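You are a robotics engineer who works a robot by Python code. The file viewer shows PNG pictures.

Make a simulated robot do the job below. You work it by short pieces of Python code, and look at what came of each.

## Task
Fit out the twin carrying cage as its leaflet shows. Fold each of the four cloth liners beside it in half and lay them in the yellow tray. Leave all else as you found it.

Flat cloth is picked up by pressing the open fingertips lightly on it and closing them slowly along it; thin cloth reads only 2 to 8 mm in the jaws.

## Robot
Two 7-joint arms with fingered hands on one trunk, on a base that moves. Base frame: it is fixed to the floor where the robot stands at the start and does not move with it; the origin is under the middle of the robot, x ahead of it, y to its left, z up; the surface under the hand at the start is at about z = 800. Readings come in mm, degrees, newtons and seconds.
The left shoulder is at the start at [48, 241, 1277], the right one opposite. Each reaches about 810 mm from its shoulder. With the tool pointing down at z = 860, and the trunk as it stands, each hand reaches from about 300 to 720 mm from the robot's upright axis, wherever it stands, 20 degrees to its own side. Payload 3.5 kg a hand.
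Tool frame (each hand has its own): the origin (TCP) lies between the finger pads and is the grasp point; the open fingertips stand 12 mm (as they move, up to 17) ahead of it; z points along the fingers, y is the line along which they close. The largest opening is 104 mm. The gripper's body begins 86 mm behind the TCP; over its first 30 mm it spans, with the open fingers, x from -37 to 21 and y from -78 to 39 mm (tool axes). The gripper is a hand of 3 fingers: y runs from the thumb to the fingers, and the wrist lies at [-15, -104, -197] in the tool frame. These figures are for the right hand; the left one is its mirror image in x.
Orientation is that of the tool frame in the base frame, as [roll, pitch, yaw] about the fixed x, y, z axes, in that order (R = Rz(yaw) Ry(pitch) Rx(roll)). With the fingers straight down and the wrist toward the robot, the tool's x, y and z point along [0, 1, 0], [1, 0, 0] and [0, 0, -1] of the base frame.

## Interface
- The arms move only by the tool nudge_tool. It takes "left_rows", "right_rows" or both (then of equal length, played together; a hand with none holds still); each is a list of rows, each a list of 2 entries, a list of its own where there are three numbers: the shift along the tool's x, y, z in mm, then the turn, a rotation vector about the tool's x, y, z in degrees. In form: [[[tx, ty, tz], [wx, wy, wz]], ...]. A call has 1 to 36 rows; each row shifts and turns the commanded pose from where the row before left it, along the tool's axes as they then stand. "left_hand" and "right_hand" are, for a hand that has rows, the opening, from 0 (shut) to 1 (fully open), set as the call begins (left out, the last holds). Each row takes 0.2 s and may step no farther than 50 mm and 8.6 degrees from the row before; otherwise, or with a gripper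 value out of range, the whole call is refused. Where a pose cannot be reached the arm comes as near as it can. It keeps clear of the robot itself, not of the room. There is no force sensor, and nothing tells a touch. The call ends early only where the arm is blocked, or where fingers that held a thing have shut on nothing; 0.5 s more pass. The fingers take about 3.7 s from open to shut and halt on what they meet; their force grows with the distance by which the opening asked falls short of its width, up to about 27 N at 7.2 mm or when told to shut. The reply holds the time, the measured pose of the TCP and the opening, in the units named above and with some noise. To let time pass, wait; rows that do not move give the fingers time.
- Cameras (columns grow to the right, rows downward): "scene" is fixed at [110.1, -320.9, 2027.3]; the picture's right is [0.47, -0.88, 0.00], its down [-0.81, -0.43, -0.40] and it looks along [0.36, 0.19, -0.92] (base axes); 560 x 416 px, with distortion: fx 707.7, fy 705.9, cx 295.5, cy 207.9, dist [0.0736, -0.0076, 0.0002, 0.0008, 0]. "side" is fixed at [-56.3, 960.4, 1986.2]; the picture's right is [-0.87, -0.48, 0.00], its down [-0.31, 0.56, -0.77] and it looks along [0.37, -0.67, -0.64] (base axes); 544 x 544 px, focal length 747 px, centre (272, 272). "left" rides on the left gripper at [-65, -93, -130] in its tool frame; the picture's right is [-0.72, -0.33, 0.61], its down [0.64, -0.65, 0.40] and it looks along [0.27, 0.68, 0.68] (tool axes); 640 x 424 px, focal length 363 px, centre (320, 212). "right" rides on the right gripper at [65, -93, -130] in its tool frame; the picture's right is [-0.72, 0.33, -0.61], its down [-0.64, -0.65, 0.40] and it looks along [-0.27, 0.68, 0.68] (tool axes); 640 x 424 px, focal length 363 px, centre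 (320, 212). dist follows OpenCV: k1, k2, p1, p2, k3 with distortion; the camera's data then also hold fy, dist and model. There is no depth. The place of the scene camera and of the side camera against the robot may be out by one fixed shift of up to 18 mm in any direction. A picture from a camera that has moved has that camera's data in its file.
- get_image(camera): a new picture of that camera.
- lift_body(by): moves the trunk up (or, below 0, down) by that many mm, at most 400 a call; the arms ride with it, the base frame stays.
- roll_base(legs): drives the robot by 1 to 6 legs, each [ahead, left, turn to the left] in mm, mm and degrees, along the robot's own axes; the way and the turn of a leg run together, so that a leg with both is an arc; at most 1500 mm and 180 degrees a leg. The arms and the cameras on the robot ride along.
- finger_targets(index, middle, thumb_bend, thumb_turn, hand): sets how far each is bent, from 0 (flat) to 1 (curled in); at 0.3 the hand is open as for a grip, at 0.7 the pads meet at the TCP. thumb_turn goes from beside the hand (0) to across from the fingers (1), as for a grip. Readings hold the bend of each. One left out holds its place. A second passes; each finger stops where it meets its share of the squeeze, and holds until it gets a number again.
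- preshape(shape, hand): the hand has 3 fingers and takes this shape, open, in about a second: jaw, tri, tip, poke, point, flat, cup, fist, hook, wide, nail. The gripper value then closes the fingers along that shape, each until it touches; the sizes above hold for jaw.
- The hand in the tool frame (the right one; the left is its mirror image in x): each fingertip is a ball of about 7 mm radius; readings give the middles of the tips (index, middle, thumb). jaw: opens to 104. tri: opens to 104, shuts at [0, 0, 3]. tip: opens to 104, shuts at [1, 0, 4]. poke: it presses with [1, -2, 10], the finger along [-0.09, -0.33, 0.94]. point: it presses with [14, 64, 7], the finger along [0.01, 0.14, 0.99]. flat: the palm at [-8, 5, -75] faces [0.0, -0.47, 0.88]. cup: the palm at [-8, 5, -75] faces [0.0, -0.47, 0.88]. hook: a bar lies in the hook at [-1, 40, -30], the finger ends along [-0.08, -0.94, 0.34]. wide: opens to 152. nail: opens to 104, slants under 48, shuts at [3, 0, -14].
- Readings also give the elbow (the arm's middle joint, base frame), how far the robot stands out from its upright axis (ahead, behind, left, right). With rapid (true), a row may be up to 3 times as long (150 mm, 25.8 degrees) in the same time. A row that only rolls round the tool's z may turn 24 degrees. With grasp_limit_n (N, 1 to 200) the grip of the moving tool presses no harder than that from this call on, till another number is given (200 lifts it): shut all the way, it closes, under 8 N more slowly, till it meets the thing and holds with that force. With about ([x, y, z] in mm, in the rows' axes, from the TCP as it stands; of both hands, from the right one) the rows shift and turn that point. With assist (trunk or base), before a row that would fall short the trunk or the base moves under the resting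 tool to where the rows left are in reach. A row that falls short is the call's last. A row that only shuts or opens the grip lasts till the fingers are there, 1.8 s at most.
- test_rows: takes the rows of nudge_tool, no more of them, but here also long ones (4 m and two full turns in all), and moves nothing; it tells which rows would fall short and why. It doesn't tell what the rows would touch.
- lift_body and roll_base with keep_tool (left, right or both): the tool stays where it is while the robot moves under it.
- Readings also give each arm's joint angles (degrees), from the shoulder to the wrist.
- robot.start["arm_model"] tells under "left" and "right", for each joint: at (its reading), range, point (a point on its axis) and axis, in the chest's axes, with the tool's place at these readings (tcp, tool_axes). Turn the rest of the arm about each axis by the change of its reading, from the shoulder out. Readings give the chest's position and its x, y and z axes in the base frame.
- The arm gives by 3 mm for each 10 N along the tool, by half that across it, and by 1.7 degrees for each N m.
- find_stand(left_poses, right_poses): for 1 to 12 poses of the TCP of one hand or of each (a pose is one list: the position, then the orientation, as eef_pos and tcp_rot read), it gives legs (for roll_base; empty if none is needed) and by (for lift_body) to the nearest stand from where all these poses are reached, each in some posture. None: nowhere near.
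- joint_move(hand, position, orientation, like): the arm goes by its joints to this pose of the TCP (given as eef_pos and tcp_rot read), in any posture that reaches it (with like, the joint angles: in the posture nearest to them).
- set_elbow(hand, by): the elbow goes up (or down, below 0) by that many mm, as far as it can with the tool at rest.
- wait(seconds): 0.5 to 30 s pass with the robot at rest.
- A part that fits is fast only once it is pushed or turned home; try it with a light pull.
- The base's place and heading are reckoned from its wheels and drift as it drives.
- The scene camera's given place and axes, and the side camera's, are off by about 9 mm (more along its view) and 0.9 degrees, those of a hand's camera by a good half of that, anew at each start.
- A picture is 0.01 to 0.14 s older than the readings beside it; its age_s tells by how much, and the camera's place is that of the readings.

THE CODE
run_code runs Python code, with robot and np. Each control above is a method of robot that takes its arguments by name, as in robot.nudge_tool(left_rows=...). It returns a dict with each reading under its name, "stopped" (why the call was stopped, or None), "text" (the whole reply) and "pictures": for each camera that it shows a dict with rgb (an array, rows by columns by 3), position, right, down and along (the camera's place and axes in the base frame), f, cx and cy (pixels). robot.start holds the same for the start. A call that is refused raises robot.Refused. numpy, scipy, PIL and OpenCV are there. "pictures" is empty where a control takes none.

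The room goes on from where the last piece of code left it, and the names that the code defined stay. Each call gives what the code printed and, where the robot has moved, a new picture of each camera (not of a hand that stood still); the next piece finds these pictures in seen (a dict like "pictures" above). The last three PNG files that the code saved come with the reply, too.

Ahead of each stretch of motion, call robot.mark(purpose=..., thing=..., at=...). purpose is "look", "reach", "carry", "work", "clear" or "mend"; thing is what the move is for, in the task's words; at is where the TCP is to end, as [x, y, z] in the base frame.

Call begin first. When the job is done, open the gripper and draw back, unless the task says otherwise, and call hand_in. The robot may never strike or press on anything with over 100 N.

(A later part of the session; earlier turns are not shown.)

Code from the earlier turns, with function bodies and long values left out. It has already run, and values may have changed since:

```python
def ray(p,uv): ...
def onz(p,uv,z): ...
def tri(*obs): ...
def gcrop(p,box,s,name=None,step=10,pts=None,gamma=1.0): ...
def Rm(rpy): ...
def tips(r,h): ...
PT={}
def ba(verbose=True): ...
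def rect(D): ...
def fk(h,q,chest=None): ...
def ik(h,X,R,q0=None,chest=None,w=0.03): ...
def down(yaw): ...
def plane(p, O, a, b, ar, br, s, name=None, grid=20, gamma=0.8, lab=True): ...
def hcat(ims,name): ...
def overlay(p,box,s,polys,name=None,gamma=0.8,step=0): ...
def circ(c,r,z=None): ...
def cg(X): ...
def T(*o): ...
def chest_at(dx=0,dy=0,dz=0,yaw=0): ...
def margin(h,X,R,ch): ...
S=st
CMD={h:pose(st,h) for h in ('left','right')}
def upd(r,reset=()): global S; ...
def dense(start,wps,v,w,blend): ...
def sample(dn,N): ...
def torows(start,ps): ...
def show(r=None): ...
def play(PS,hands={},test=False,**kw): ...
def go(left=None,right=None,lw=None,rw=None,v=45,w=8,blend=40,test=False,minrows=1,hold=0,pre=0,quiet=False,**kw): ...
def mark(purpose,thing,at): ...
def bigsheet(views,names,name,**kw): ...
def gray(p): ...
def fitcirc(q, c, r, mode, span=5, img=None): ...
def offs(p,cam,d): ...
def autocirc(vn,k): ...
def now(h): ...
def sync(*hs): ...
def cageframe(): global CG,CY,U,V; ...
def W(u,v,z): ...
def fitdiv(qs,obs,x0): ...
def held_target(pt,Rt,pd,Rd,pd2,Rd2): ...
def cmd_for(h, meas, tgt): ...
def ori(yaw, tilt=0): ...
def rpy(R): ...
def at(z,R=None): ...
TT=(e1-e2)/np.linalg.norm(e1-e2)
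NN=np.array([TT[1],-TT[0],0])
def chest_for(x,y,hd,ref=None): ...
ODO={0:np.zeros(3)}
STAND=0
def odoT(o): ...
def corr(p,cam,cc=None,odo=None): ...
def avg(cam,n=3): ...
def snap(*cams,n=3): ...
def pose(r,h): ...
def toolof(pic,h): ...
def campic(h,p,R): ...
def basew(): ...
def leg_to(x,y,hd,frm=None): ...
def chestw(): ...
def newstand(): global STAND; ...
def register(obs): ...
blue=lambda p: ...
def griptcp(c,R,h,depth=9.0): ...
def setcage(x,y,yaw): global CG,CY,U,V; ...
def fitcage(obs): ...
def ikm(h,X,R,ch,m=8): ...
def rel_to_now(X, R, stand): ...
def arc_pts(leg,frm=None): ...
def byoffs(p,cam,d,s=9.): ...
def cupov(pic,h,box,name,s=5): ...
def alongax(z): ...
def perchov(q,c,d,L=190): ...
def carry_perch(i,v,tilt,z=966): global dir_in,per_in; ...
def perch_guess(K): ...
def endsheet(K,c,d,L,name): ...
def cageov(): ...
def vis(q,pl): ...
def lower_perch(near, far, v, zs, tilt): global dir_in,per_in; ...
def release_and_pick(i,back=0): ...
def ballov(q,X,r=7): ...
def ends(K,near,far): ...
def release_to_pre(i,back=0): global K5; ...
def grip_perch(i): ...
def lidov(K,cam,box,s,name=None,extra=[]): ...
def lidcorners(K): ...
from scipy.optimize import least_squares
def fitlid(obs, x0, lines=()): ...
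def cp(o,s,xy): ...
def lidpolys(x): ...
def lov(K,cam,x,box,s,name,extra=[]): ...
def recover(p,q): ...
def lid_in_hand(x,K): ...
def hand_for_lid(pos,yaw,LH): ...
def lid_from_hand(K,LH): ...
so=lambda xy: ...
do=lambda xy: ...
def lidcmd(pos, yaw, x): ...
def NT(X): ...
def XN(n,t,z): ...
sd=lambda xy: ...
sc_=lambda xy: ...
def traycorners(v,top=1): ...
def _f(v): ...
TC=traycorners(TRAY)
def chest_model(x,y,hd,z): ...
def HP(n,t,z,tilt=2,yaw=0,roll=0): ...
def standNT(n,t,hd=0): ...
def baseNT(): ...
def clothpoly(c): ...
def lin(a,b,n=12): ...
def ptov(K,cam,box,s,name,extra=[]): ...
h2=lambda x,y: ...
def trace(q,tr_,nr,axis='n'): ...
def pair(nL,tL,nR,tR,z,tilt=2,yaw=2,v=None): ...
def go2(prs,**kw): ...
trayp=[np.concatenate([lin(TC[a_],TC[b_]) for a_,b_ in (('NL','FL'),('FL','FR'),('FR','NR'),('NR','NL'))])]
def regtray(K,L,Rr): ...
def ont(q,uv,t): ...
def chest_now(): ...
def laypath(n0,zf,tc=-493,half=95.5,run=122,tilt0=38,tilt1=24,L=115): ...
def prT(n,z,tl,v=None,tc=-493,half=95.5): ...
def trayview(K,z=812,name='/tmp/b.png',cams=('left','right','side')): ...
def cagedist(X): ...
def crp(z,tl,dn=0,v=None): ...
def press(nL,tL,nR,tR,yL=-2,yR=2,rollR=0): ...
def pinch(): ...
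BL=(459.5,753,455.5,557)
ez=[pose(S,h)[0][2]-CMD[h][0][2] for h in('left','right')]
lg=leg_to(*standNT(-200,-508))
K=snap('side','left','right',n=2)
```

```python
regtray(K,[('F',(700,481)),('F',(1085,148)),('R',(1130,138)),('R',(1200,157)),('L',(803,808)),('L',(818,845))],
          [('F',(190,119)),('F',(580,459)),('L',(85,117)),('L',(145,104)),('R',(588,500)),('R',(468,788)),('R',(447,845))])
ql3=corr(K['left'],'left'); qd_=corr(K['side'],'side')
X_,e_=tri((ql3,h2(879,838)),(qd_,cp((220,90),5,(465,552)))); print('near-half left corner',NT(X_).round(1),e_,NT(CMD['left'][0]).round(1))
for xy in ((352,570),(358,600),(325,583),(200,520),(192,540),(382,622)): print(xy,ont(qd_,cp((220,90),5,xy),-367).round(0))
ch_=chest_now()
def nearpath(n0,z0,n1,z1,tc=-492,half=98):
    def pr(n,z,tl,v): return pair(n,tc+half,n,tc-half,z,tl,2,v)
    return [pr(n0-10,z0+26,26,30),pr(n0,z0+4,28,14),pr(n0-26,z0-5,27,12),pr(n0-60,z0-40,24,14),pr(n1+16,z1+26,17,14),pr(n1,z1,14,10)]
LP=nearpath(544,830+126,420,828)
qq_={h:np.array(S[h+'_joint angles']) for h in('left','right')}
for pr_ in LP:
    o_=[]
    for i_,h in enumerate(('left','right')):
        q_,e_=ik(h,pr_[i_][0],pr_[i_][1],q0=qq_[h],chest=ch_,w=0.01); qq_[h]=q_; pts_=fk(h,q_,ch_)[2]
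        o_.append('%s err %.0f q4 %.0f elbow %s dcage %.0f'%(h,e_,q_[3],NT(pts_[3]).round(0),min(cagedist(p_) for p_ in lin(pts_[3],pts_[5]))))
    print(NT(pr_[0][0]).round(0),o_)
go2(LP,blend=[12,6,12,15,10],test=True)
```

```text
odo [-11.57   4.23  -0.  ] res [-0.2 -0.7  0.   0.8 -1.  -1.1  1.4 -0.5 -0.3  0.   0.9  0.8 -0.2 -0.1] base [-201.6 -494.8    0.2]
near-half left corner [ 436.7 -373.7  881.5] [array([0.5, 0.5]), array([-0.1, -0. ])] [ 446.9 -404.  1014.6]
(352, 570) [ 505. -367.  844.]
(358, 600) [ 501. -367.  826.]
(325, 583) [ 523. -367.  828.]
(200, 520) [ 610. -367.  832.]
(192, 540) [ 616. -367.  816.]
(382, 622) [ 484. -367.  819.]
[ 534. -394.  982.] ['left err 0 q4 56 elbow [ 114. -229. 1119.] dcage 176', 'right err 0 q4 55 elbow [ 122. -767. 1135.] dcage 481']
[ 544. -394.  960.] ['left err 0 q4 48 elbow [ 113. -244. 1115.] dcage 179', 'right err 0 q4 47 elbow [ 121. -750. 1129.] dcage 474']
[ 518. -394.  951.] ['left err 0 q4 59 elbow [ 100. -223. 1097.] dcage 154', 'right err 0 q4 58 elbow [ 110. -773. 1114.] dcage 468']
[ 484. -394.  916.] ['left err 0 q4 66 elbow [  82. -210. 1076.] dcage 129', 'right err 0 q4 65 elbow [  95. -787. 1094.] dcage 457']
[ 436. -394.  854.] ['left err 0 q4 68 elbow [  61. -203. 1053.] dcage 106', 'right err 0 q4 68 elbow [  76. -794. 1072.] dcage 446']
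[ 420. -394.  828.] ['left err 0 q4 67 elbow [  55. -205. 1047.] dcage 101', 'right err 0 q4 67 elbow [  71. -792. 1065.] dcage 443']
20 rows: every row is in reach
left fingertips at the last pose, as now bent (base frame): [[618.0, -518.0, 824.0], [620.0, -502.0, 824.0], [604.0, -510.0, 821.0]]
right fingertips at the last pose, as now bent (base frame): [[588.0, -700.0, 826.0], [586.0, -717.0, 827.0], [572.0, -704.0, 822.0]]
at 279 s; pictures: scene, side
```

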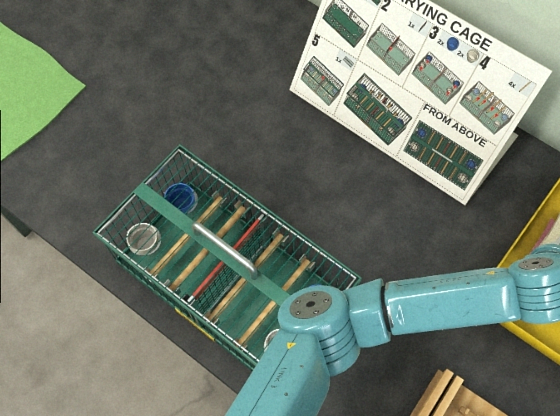

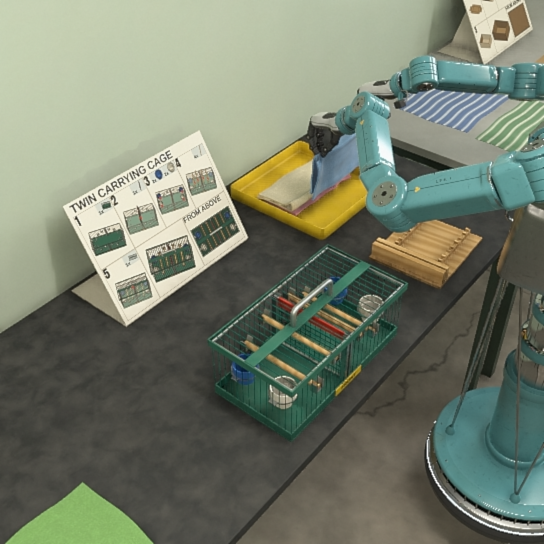

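```python
LP=nearpath(542,960,420,828)
go2(LP,blend=[12,6,12,15,10])
print(NT(np.array(S['left_elbow'])))
K=snap('side','left','right',n=2)
gcrop(K['side'],(220,110,400,250),6,'/tmp/a.png',step=10)
trayview(K,825)
```

```text
t 284.2 stopped None base [-11.7, -502.9, -9.9] chest [19.5, -509.5, 1266.1]
  left [ 605.68879802 -508.22156498  827.5       ] [166.2, 0.1, 77.9] w 0.0 err [-0.7  0.  -0.5] 0.2 q [ 45.  14. -57.  67.  -1. -48.  57.]
  right [ 571.97287734 -701.11878293  828.7       ] [165.9, 0.1, 82.1] w 0.0 err [0.  0.1 0.7] 0.2 q [ 50.  16. -68.  67.   2. -49.  66.]
[  65.54279964 -208.04705328 1046.        ]
at 284 s; pictures: scene, right, left, side, a.png, b.png
```

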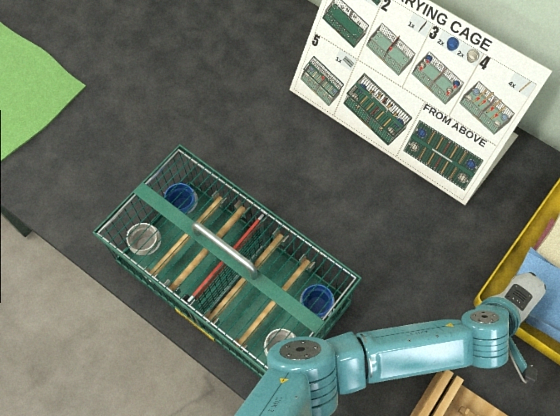

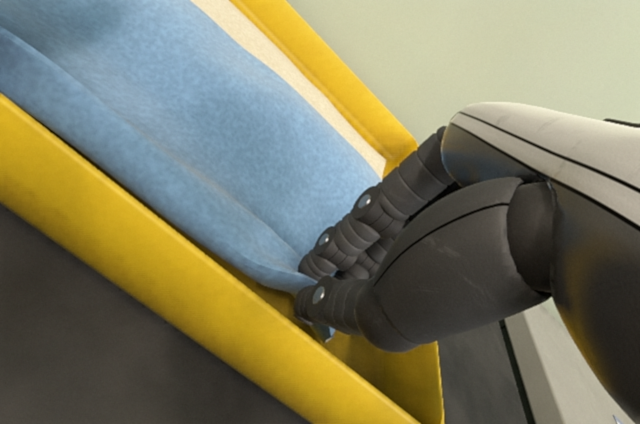

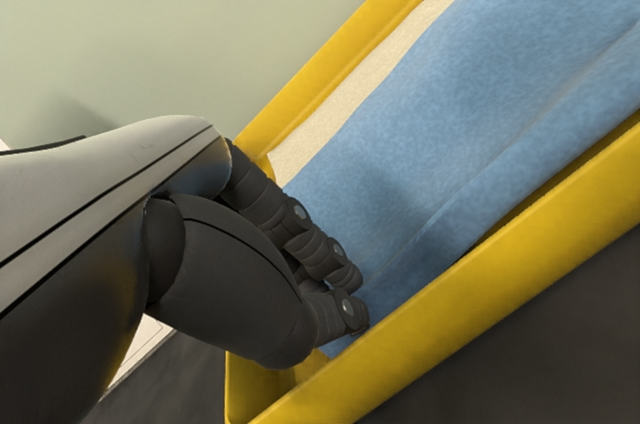

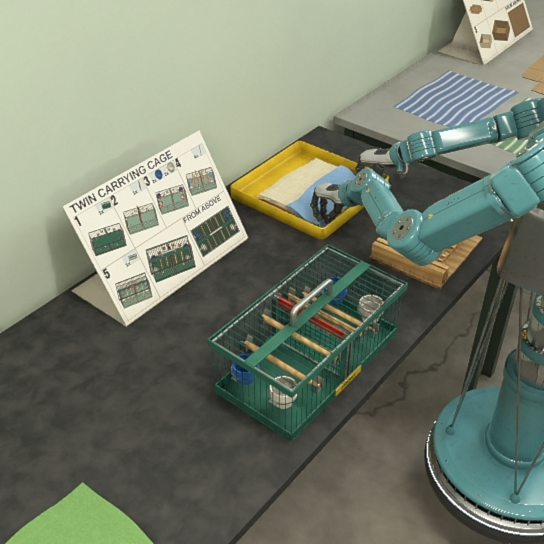

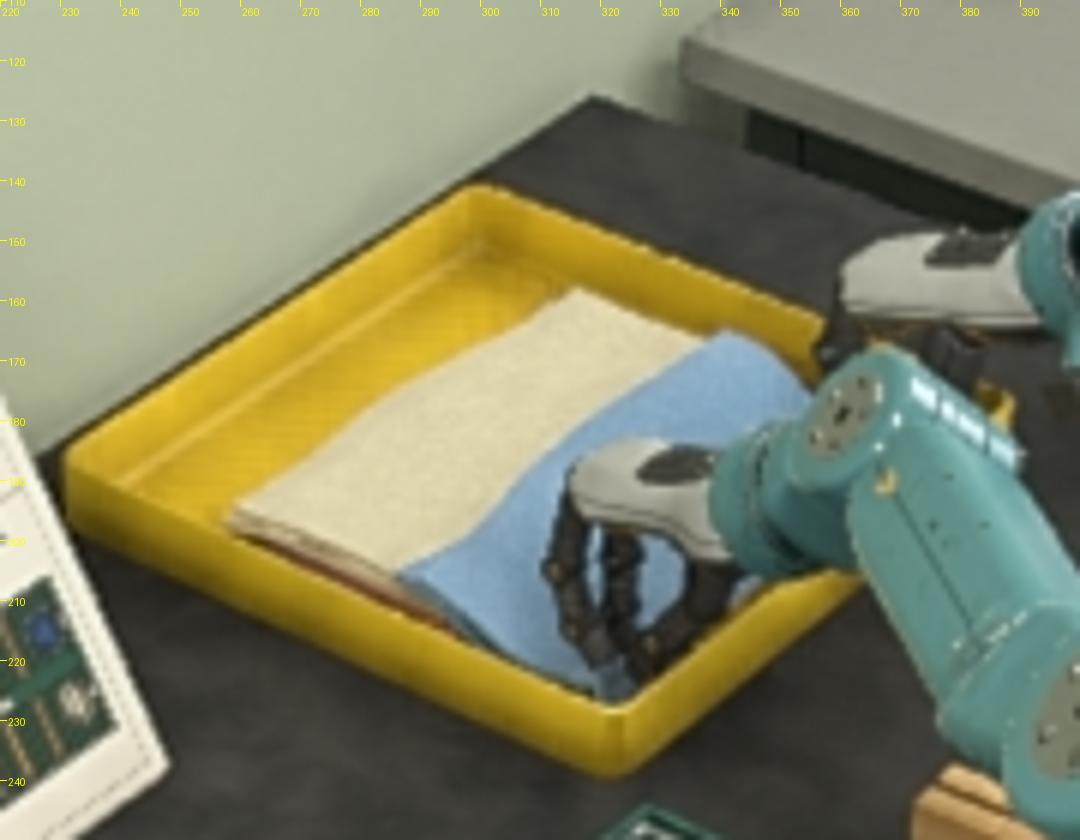

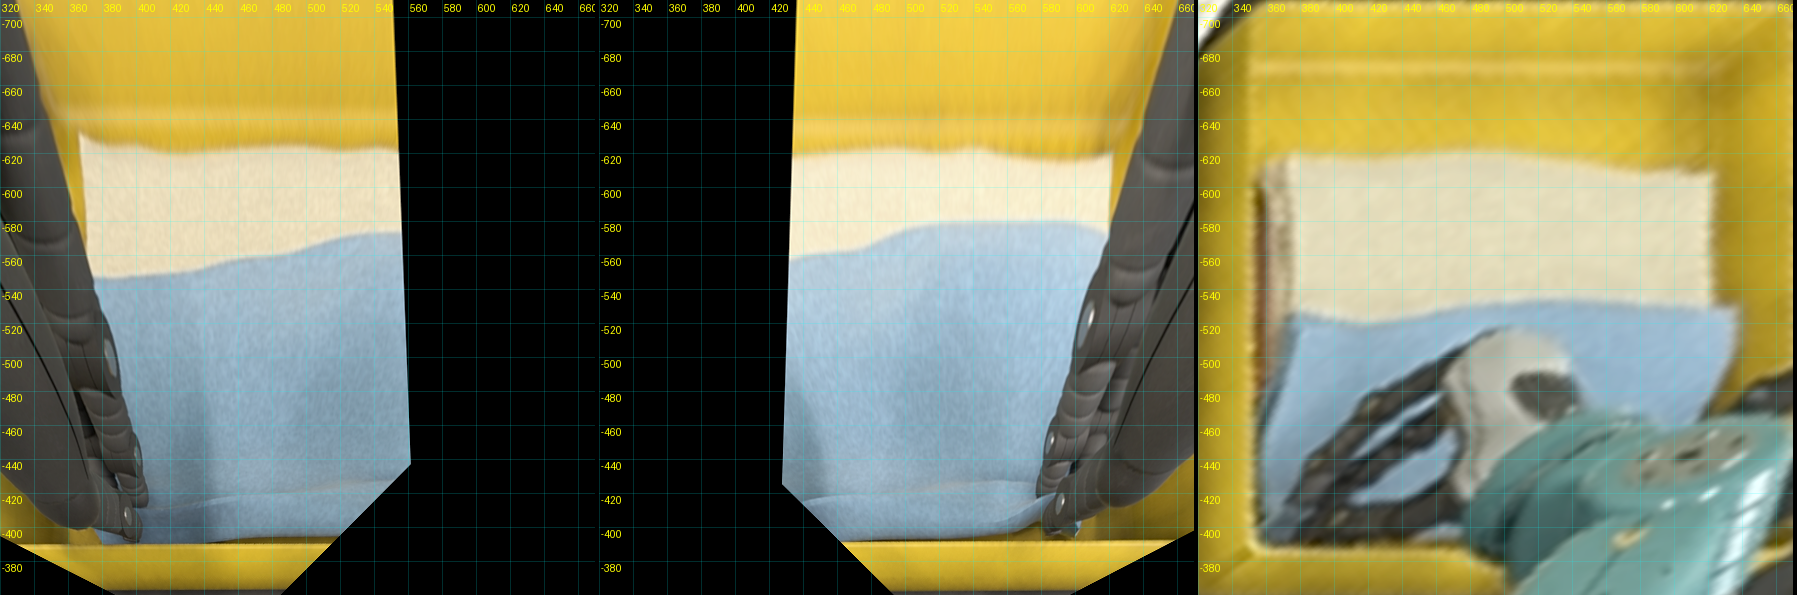

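```python
kw_=dict(tc=-492,half=98)
mark('clear','blue liner',XN(440,-590,1020))
go2([prT(420,837,14,2.2,**kw_),prT(419,862,14,9,**kw_),prT(424,930,13,28,**kw_),prT(445,1022,12,34,**kw_)],lw=42,rw=42,blend=[3,8,20])
print(S['left_elbow'],S['right_elbow'])
K=snap('side','left','right',n=3)
gcrop(K['side'],(220,110,400,250),6,'/tmp/a.png',step=10)
trayview(K,825)
```

```text
t 287.2 stopped None base [-11.7, -502.9, -9.9] chest [19.5, -509.5, 1266.4]
  left [ 630.98845954 -512.32365308 1022.1       ] [167.9, 0.1, 77.8] w 41.8 err [0.  0.3 0.1] 0.2 q [ 61.  17. -50.  83.  18. -74.  44.]
  right [ 595.77247284 -706.02074722 1023.        ] [168.2, 0.0, 82.0] w 43.2 err [-0.8 -0.4  1. ] 0.2 q [ 67.  19. -60.  82.  23. -72.  52.]
[344.0, -256.0, 1115.0] [245.0, -872.0, 1141.0]
at 287 s; pictures: scene, right, left, side, a.png, b.png
```

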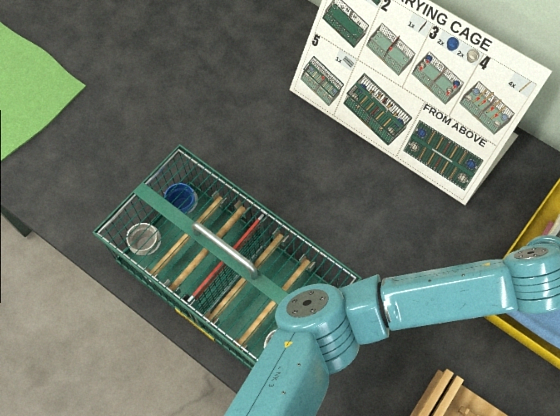

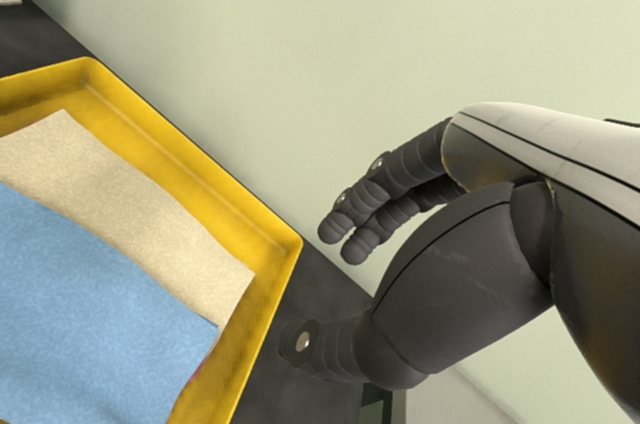

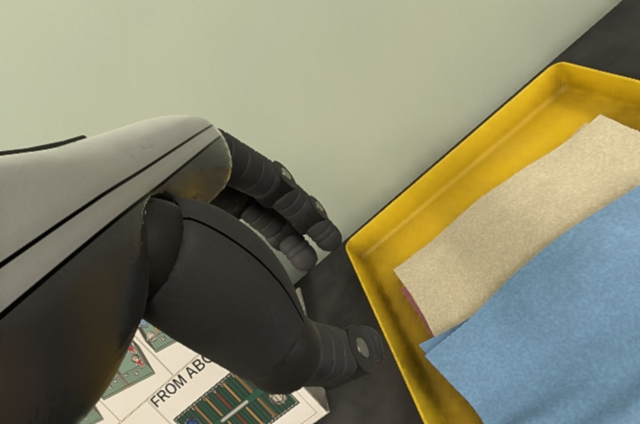

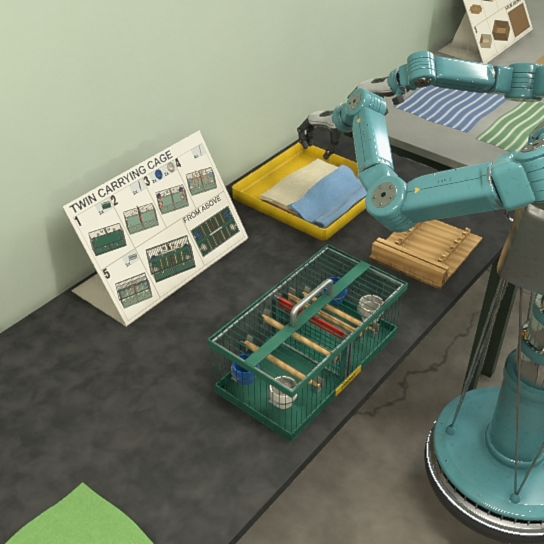

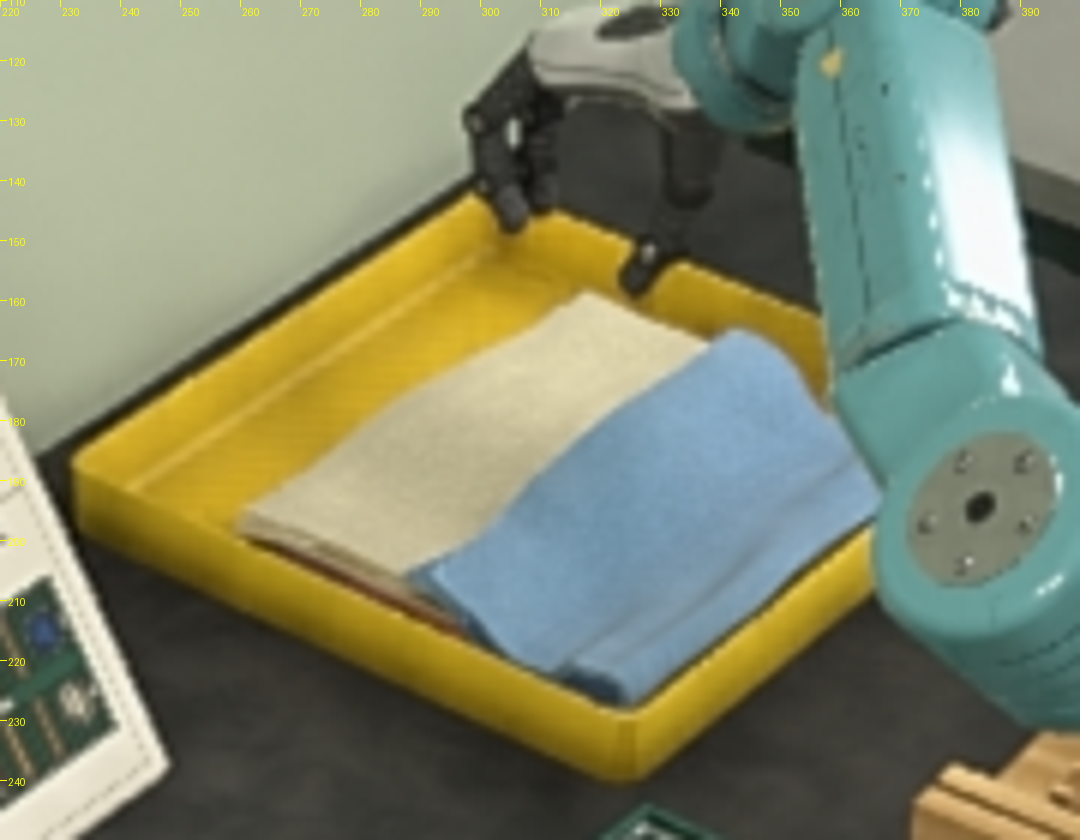

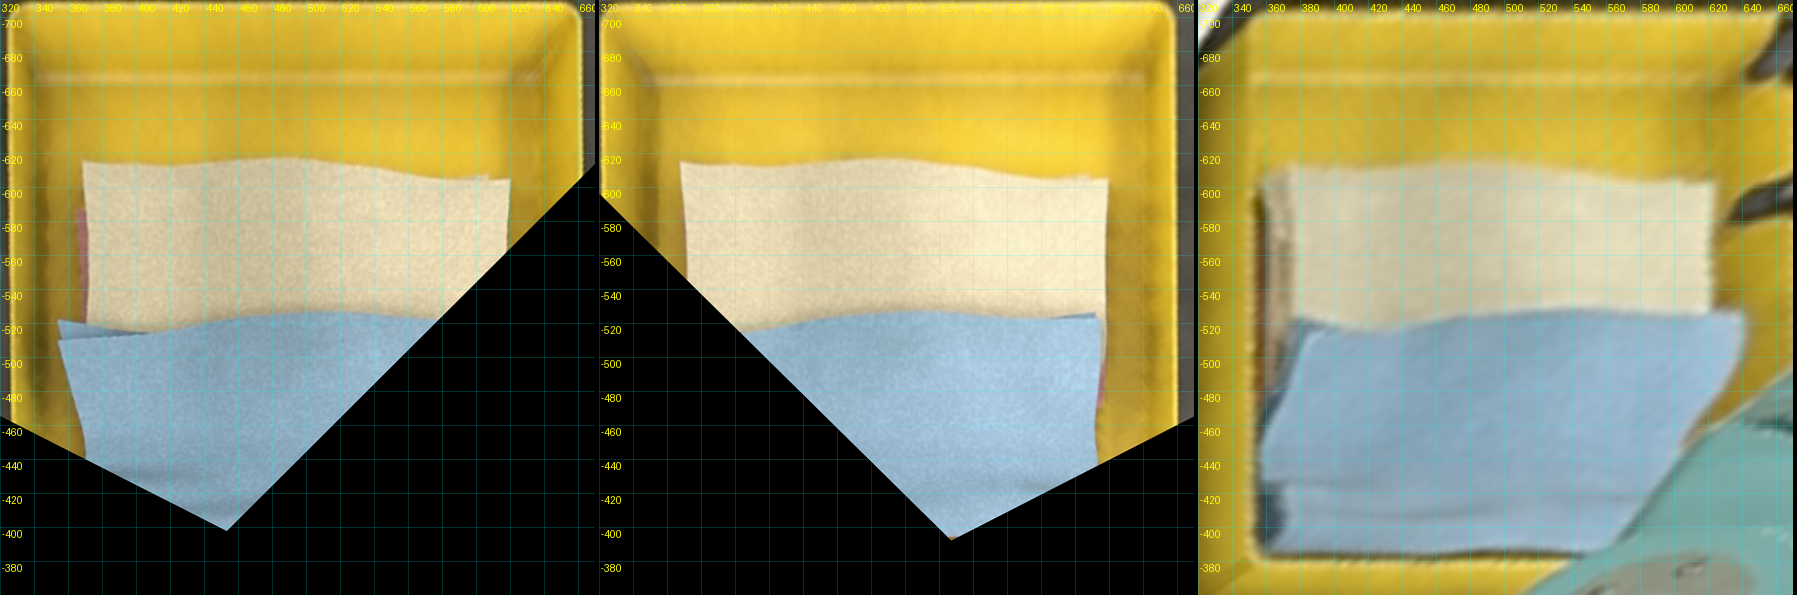

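```python
ql5=corr(K['left'],'left'); qr5=corr(K['right'],'right'); qd_=corr(K['side'],'side')
for q_,uv_ in ((ql5,(352,239)),(ql5,(548,67)),(qr5,(100,62)),(qr5,(296,234))): print('far rim',NT(onz(q_,uv_,840.6)).round(1))
for q_,uv_ in ((ql5,(350,256)),(ql5,(418,420)),(qr5,(5,79)),(qr5,(75,60))): print('left rim',NT(onz(q_,uv_,840.6)).round(1))
for q_,uv_ in ((ql5,(575,64)),(ql5,(635,79)),(qr5,(298,254)),(qr5,(232,420))): print('right rim',NT(onz(q_,uv_,840.6)).round(1))
mark('reach','green liner',XN(166,557,814))
lg=leg_to(*standNT(-255,655)); print(lg)
assert min(S['left_elbow'][2],S['right_elbow'][2])>1105 and min(CMD[h][0][2] for h in CMD)>980
upd(robot.roll_base(legs=[lg])); newstand(); sync(); show(); print(baseNT(),S['stopped'])
K=snap('scene','side','left','right',n=3)
ptov(K,'left',(0,0,640,424),2,'/tmp/a.png'); ptov(K,'right',(0,0,640,424),2,'/tmp/b.png')
overlay(corr(K['side'],'side'),(220,130,400,250),6,trayp,'/tmp/c.png')
```

```text
far rim [ 686.2 -344.8  840.6]
far rim [ 690.6 -641.   840.6]
far rim [ 688.5 -342.2  840.6]
far rim [ 687.  -637.   840.6]
left rim [ 663.4 -332.7  840.6]
left rim [ 460.1 -329.4  840.6]
left rim [ 583.8 -334.1  840.6]
left rim [ 663.4 -332.8  840.6]
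right rim [ 665.  -652.1  840.6]
right rim [ 597.2 -652.3  840.6]
right rim [ 659.6 -650.6  840.6]
right rim [ 456.9 -654.7  840.6]
[-51.43836411856585, 1150.117243589488, -0.19888762087246903]
t 293.2 stopped None base [140.9, 662.1, -10.9] chest [170.4, 653.7, 1266.4]
  left [ 781.78376922  642.46390512 1021.7       ] [167.8, 0.1, 77.1] w 41.8 err [-0.   0.3 -0.5] 0.1 q [ 61.  17. -50.  83.  18. -74.  44.]
  right [ 744.56791457  450.36697604 1022.8       ] [168.1, -0.1, 81.2] w 43.2 err [-0.2  0.1  0.2] 0.1 q [ 67.  19. -60.  82.  23. -72.  52.]
[-255.60983597  678.68256015   -0.80111238] None
at 293 s; pictures: scene, right, left, side, a.png, b.png, c.png
```

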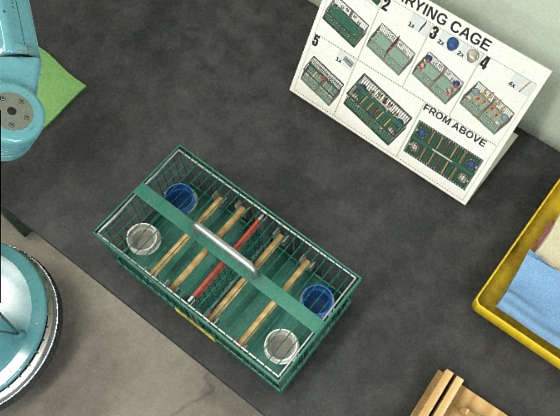

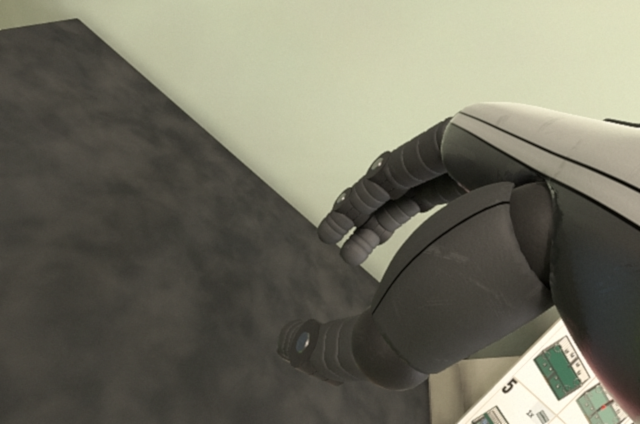

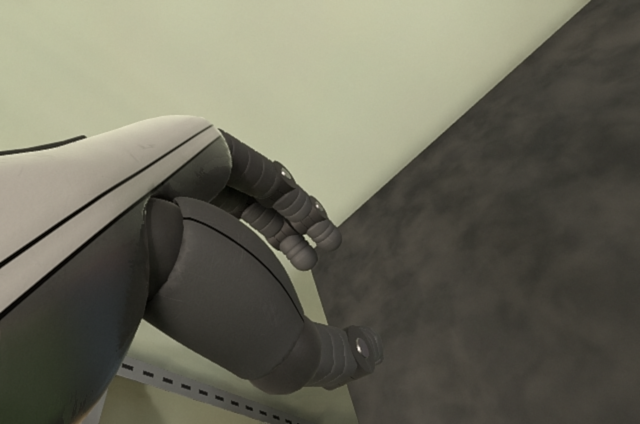

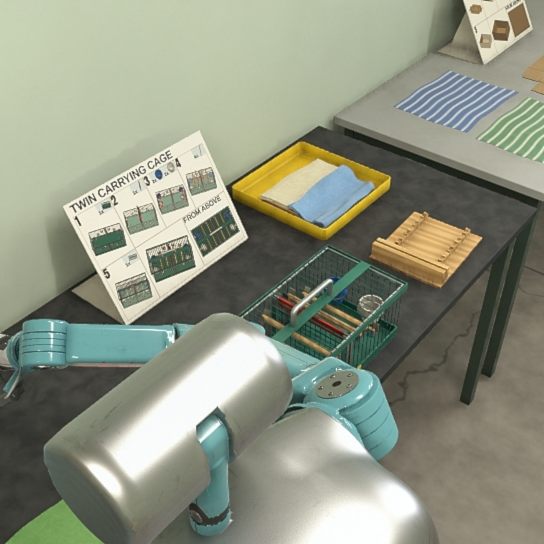

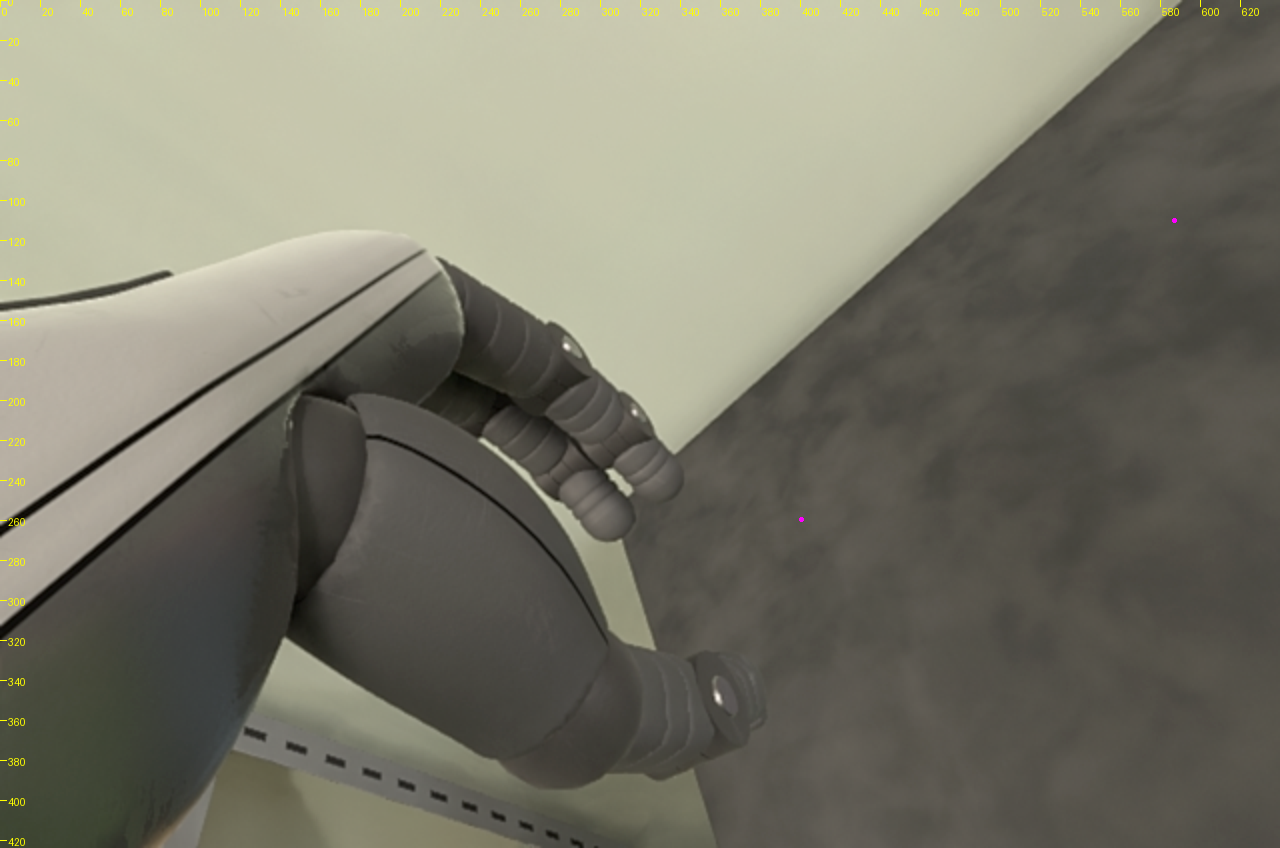

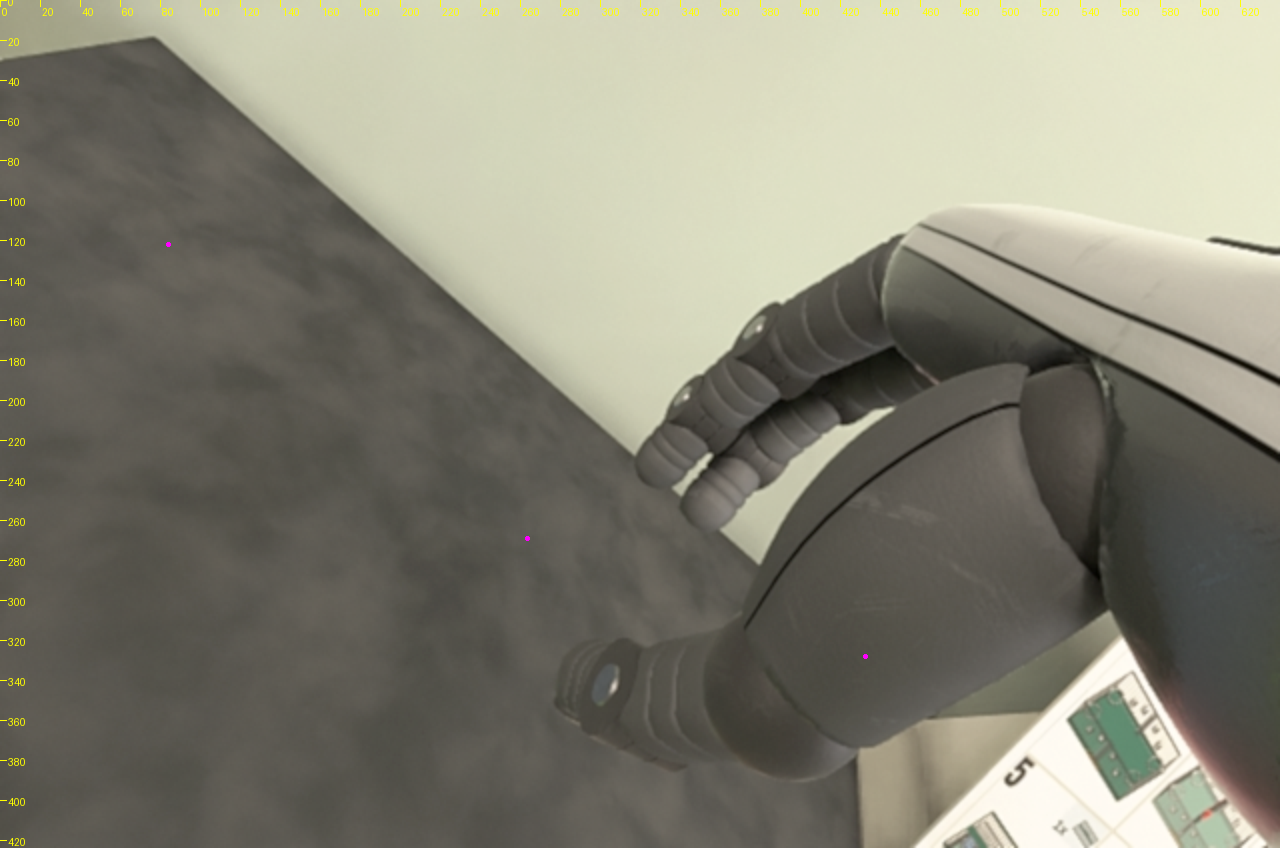

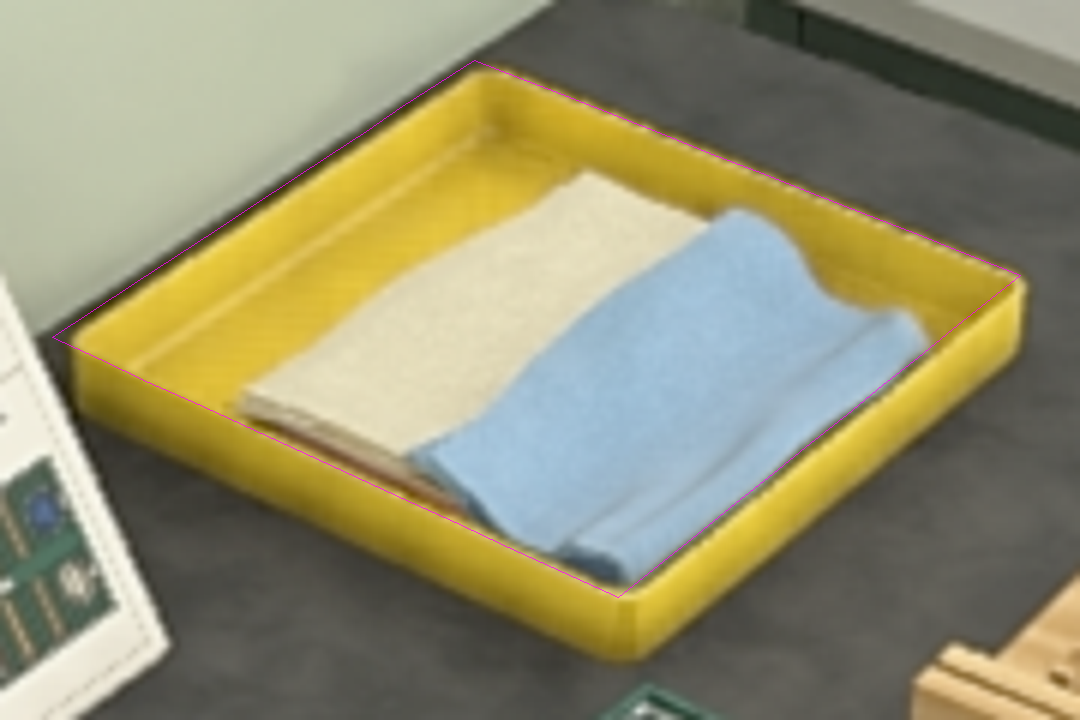

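```python
for k_ in TC: TC[k_]=TC[k_]-5.5*np.r_[NN[:2],0]
trayp=[np.concatenate([lin(TC[a_],TC[b_]) for a_,b_ in (('NL','FL'),('FL','FR'),('FR','NR'),('NR','NL'))])]
for k_ in ('blFL','blFR','blNL','blNR','crFL','crFR','crNR'): PT.pop(k_,None)
ob2=[('right',(157,37),0),('right',(630,450),0),('left',(680,453),0),('left',(1170,10),0),('right',(157,37),1),('right',(5,59),1),('left',(625,545),1),('left',(716,840),1)]
def _g(o): return [NT(onz(corr(K[c_],c_,odo=o),h2(*u_),803))[i_]-(736,896)[i_] for c_,u_,i_ in ob2]
s_=least_squares(_g,ODO[STAND]); ODO[STAND]=s_.x; sync(); print(s_.x.round(2),np.round(s_.fun,1),baseNT())
GR=(169.5,753,165.5,557)
go(left=[HP(235,GR[1],975,10,-2),HP(GR[0]+8,GR[1],915,4,-2)],right=[HP(231,GR[3],975,10,2),HP(GR[2]+8,GR[3],915,4,2)],blend=[40])
K=snap('scene','left','right',n=3)
ptov(K,'left',(0,0,640,424),2,'/tmp/a.png'); ptov(K,'right',(0,0,640,424),2,'/tmp/b.png')
```

```text
[-5.   -5.54 -0.28] [ 0.6  1.2 -1.6 -0.3 -1.1 -0.4  0.4  1. ] [-244.20222279  670.10309381   -1.07413186]
t 295.3 stopped None base [141.0, 662.3, -10.9] chest [170.5, 654.3, 1266.5]
  left [568.25769765 664.38987727 914.5       ] [176.0, 0.0, 78.2] w 41.8 err [-0.6  0.9 -0.5] 0.0 q [ 34.  28. -59. 124.   4. -93.  63.]
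  right [529.82303549 471.67392893 915.5       ] [176.0, -0.1, 82.2] w 43.2 err [-0.7  0.4  0.5] 0.1 q [ 43.  35. -69. 125.  10. -89.  71.]
at 295 s; pictures: scene, right, left, side, a.png, b.png
```

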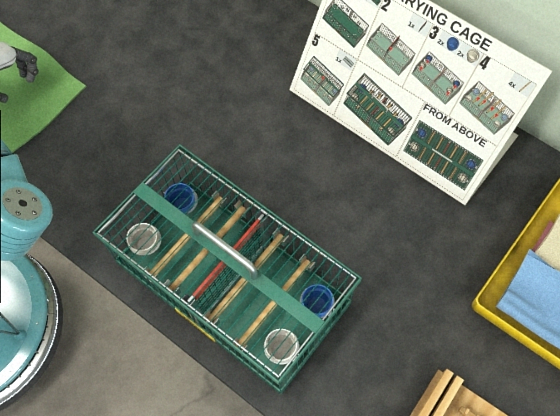

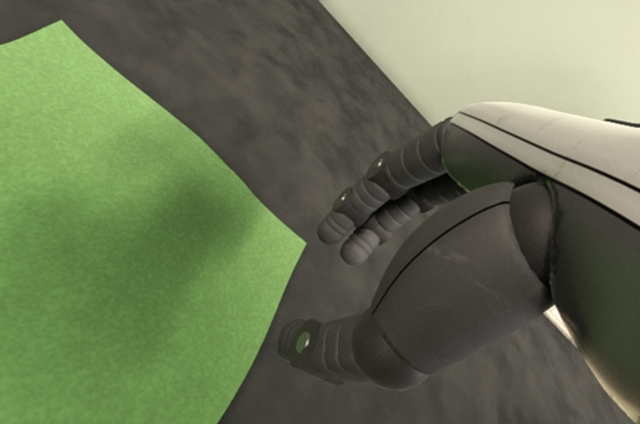

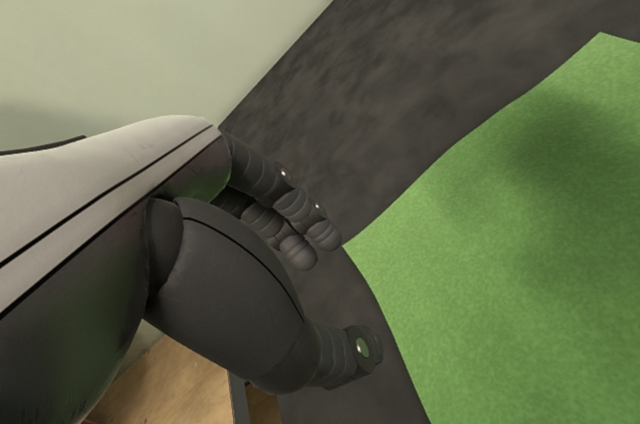

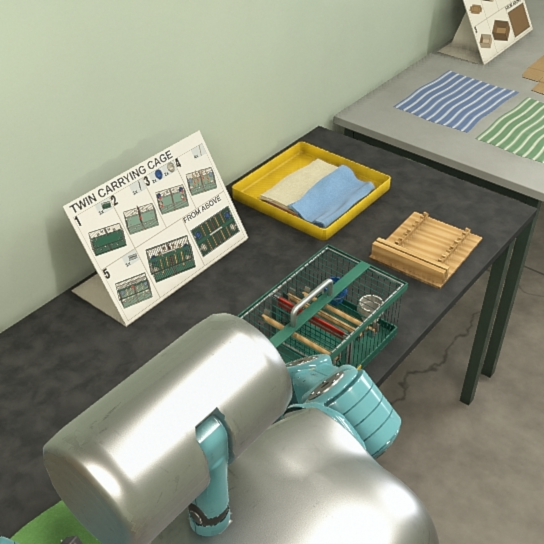

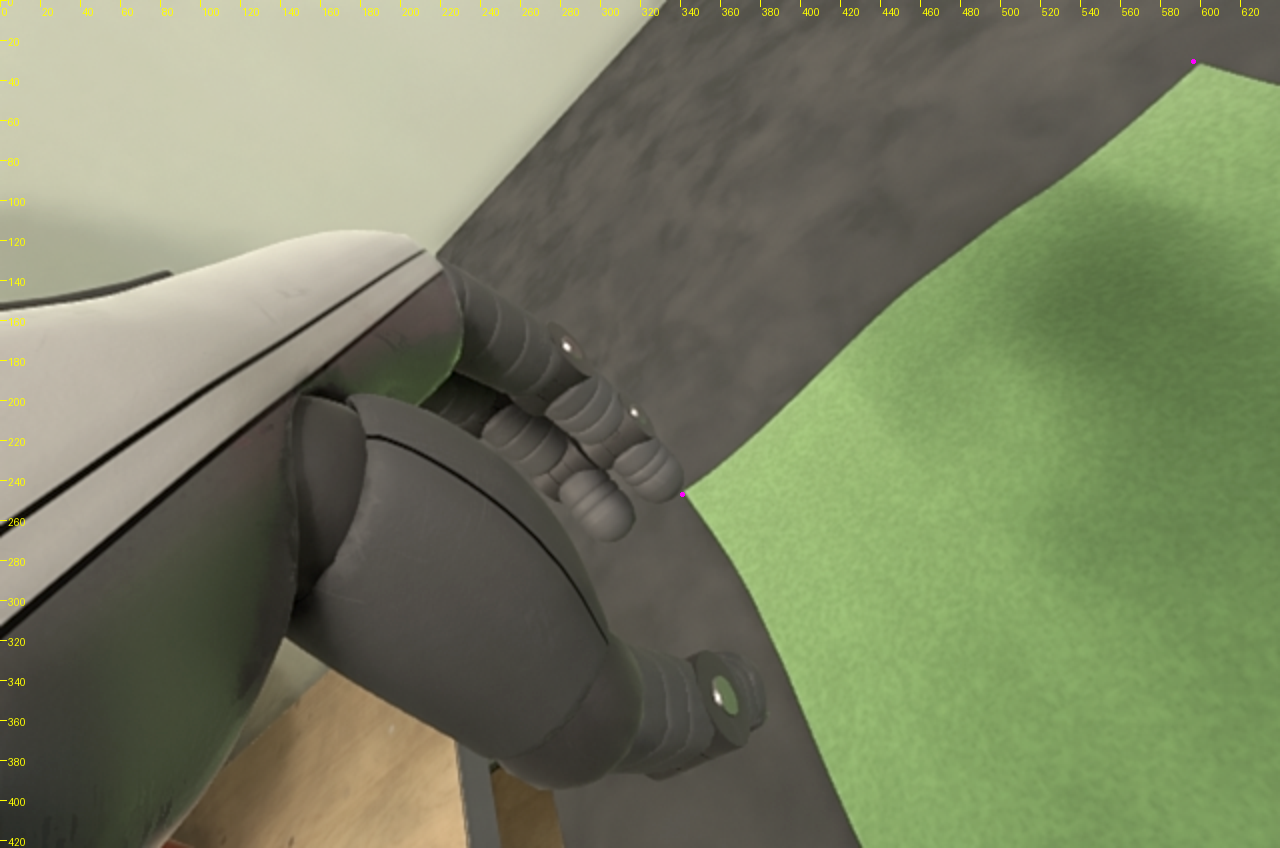

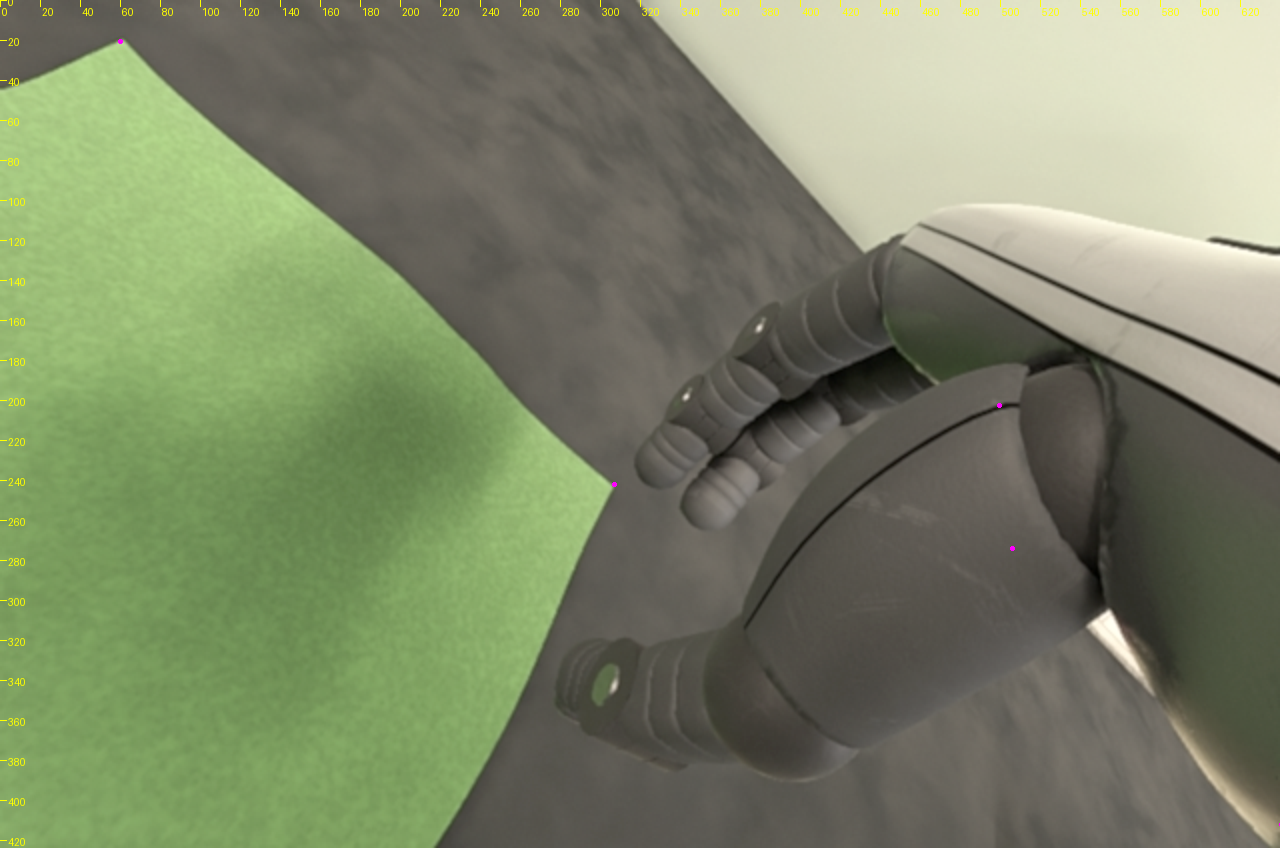

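```python
register([(K['left'],'left',PT['grFL'],h2(684,491)),(K['right'],'right',PT['grFL'],h2(123,39)),(K['left'],'left',PT['grFR'],h2(1200,64)),(K['right'],'right',PT['grFR'],h2(613,485))])
GR=(168,753,164,557)
press(*GR)
ez=[pose(S,h)[0][2]-CMD[h][0][2] for h in('left','right')]; print(ez)
assert max(ez)<2.5 and min(ez)>0.0
mark('work','green liner',XN(164,557,814))
pinch()
K=snap('scene','left','right',n=3)
hcat([plane(corr(K[c_],c_),XN(0,0,806.5),-TT,-NN,(-820,-510),(-320,0),1.8,None,grid=20) for c_ in('scene','left','right')],'/tmp/b.png')
```

```text
odo [  4.26 -16.11   0.62] res [-1.1  0.9  0.4  0.6 -0.6 -0.2 -0.1  1.4]
base [138.1 647.7 -10.3]
left [167.9 753.1 815. ] [[195.2, 746.7, 811.3], [195.8, 762.8, 811.5], [138.9, 753.8, 811.6]]
right [164.5 556.5 814.5] [[191.3, 564.0, 810.2], [191.9, 546.8, 810.6], [135.5, 555.5, 811.1]]
[1.2000000000000455, 1.1000000000000227]
t 301.0 stopped None base [141.0, 662.3, -10.8] chest [170.0, 654.6, 1266.3]
  left [559.5693163  664.51004441 816.8       ] [179.2, 0.3, 77.6] w 0.0 err [ 0.1 -0.7  3. ] 0.5 q [ 28.  28. -64. 110.  -0. -78.  66.]
  right [521.83049155 472.79277574 815.2       ] [179.8, 0.3, 81.4] w 0.0 err [ 0.7 -0.1  1.8] 0.4 q [ 36.  32. -74. 111.   4. -77.  74.]
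left [168.2 752.4 816.8] [[170.3, 745.2, 812.4], [171.8, 761.9, 812.8], [158.4, 751.6, 813.7]]
right [164.7 557.  815.2] [[168.3, 563.3, 810.3], [168.0, 547.5, 811.1], [154.2, 556.6, 812.4]]
at 301 s; pictures: scene, right, left, side, b.png
```

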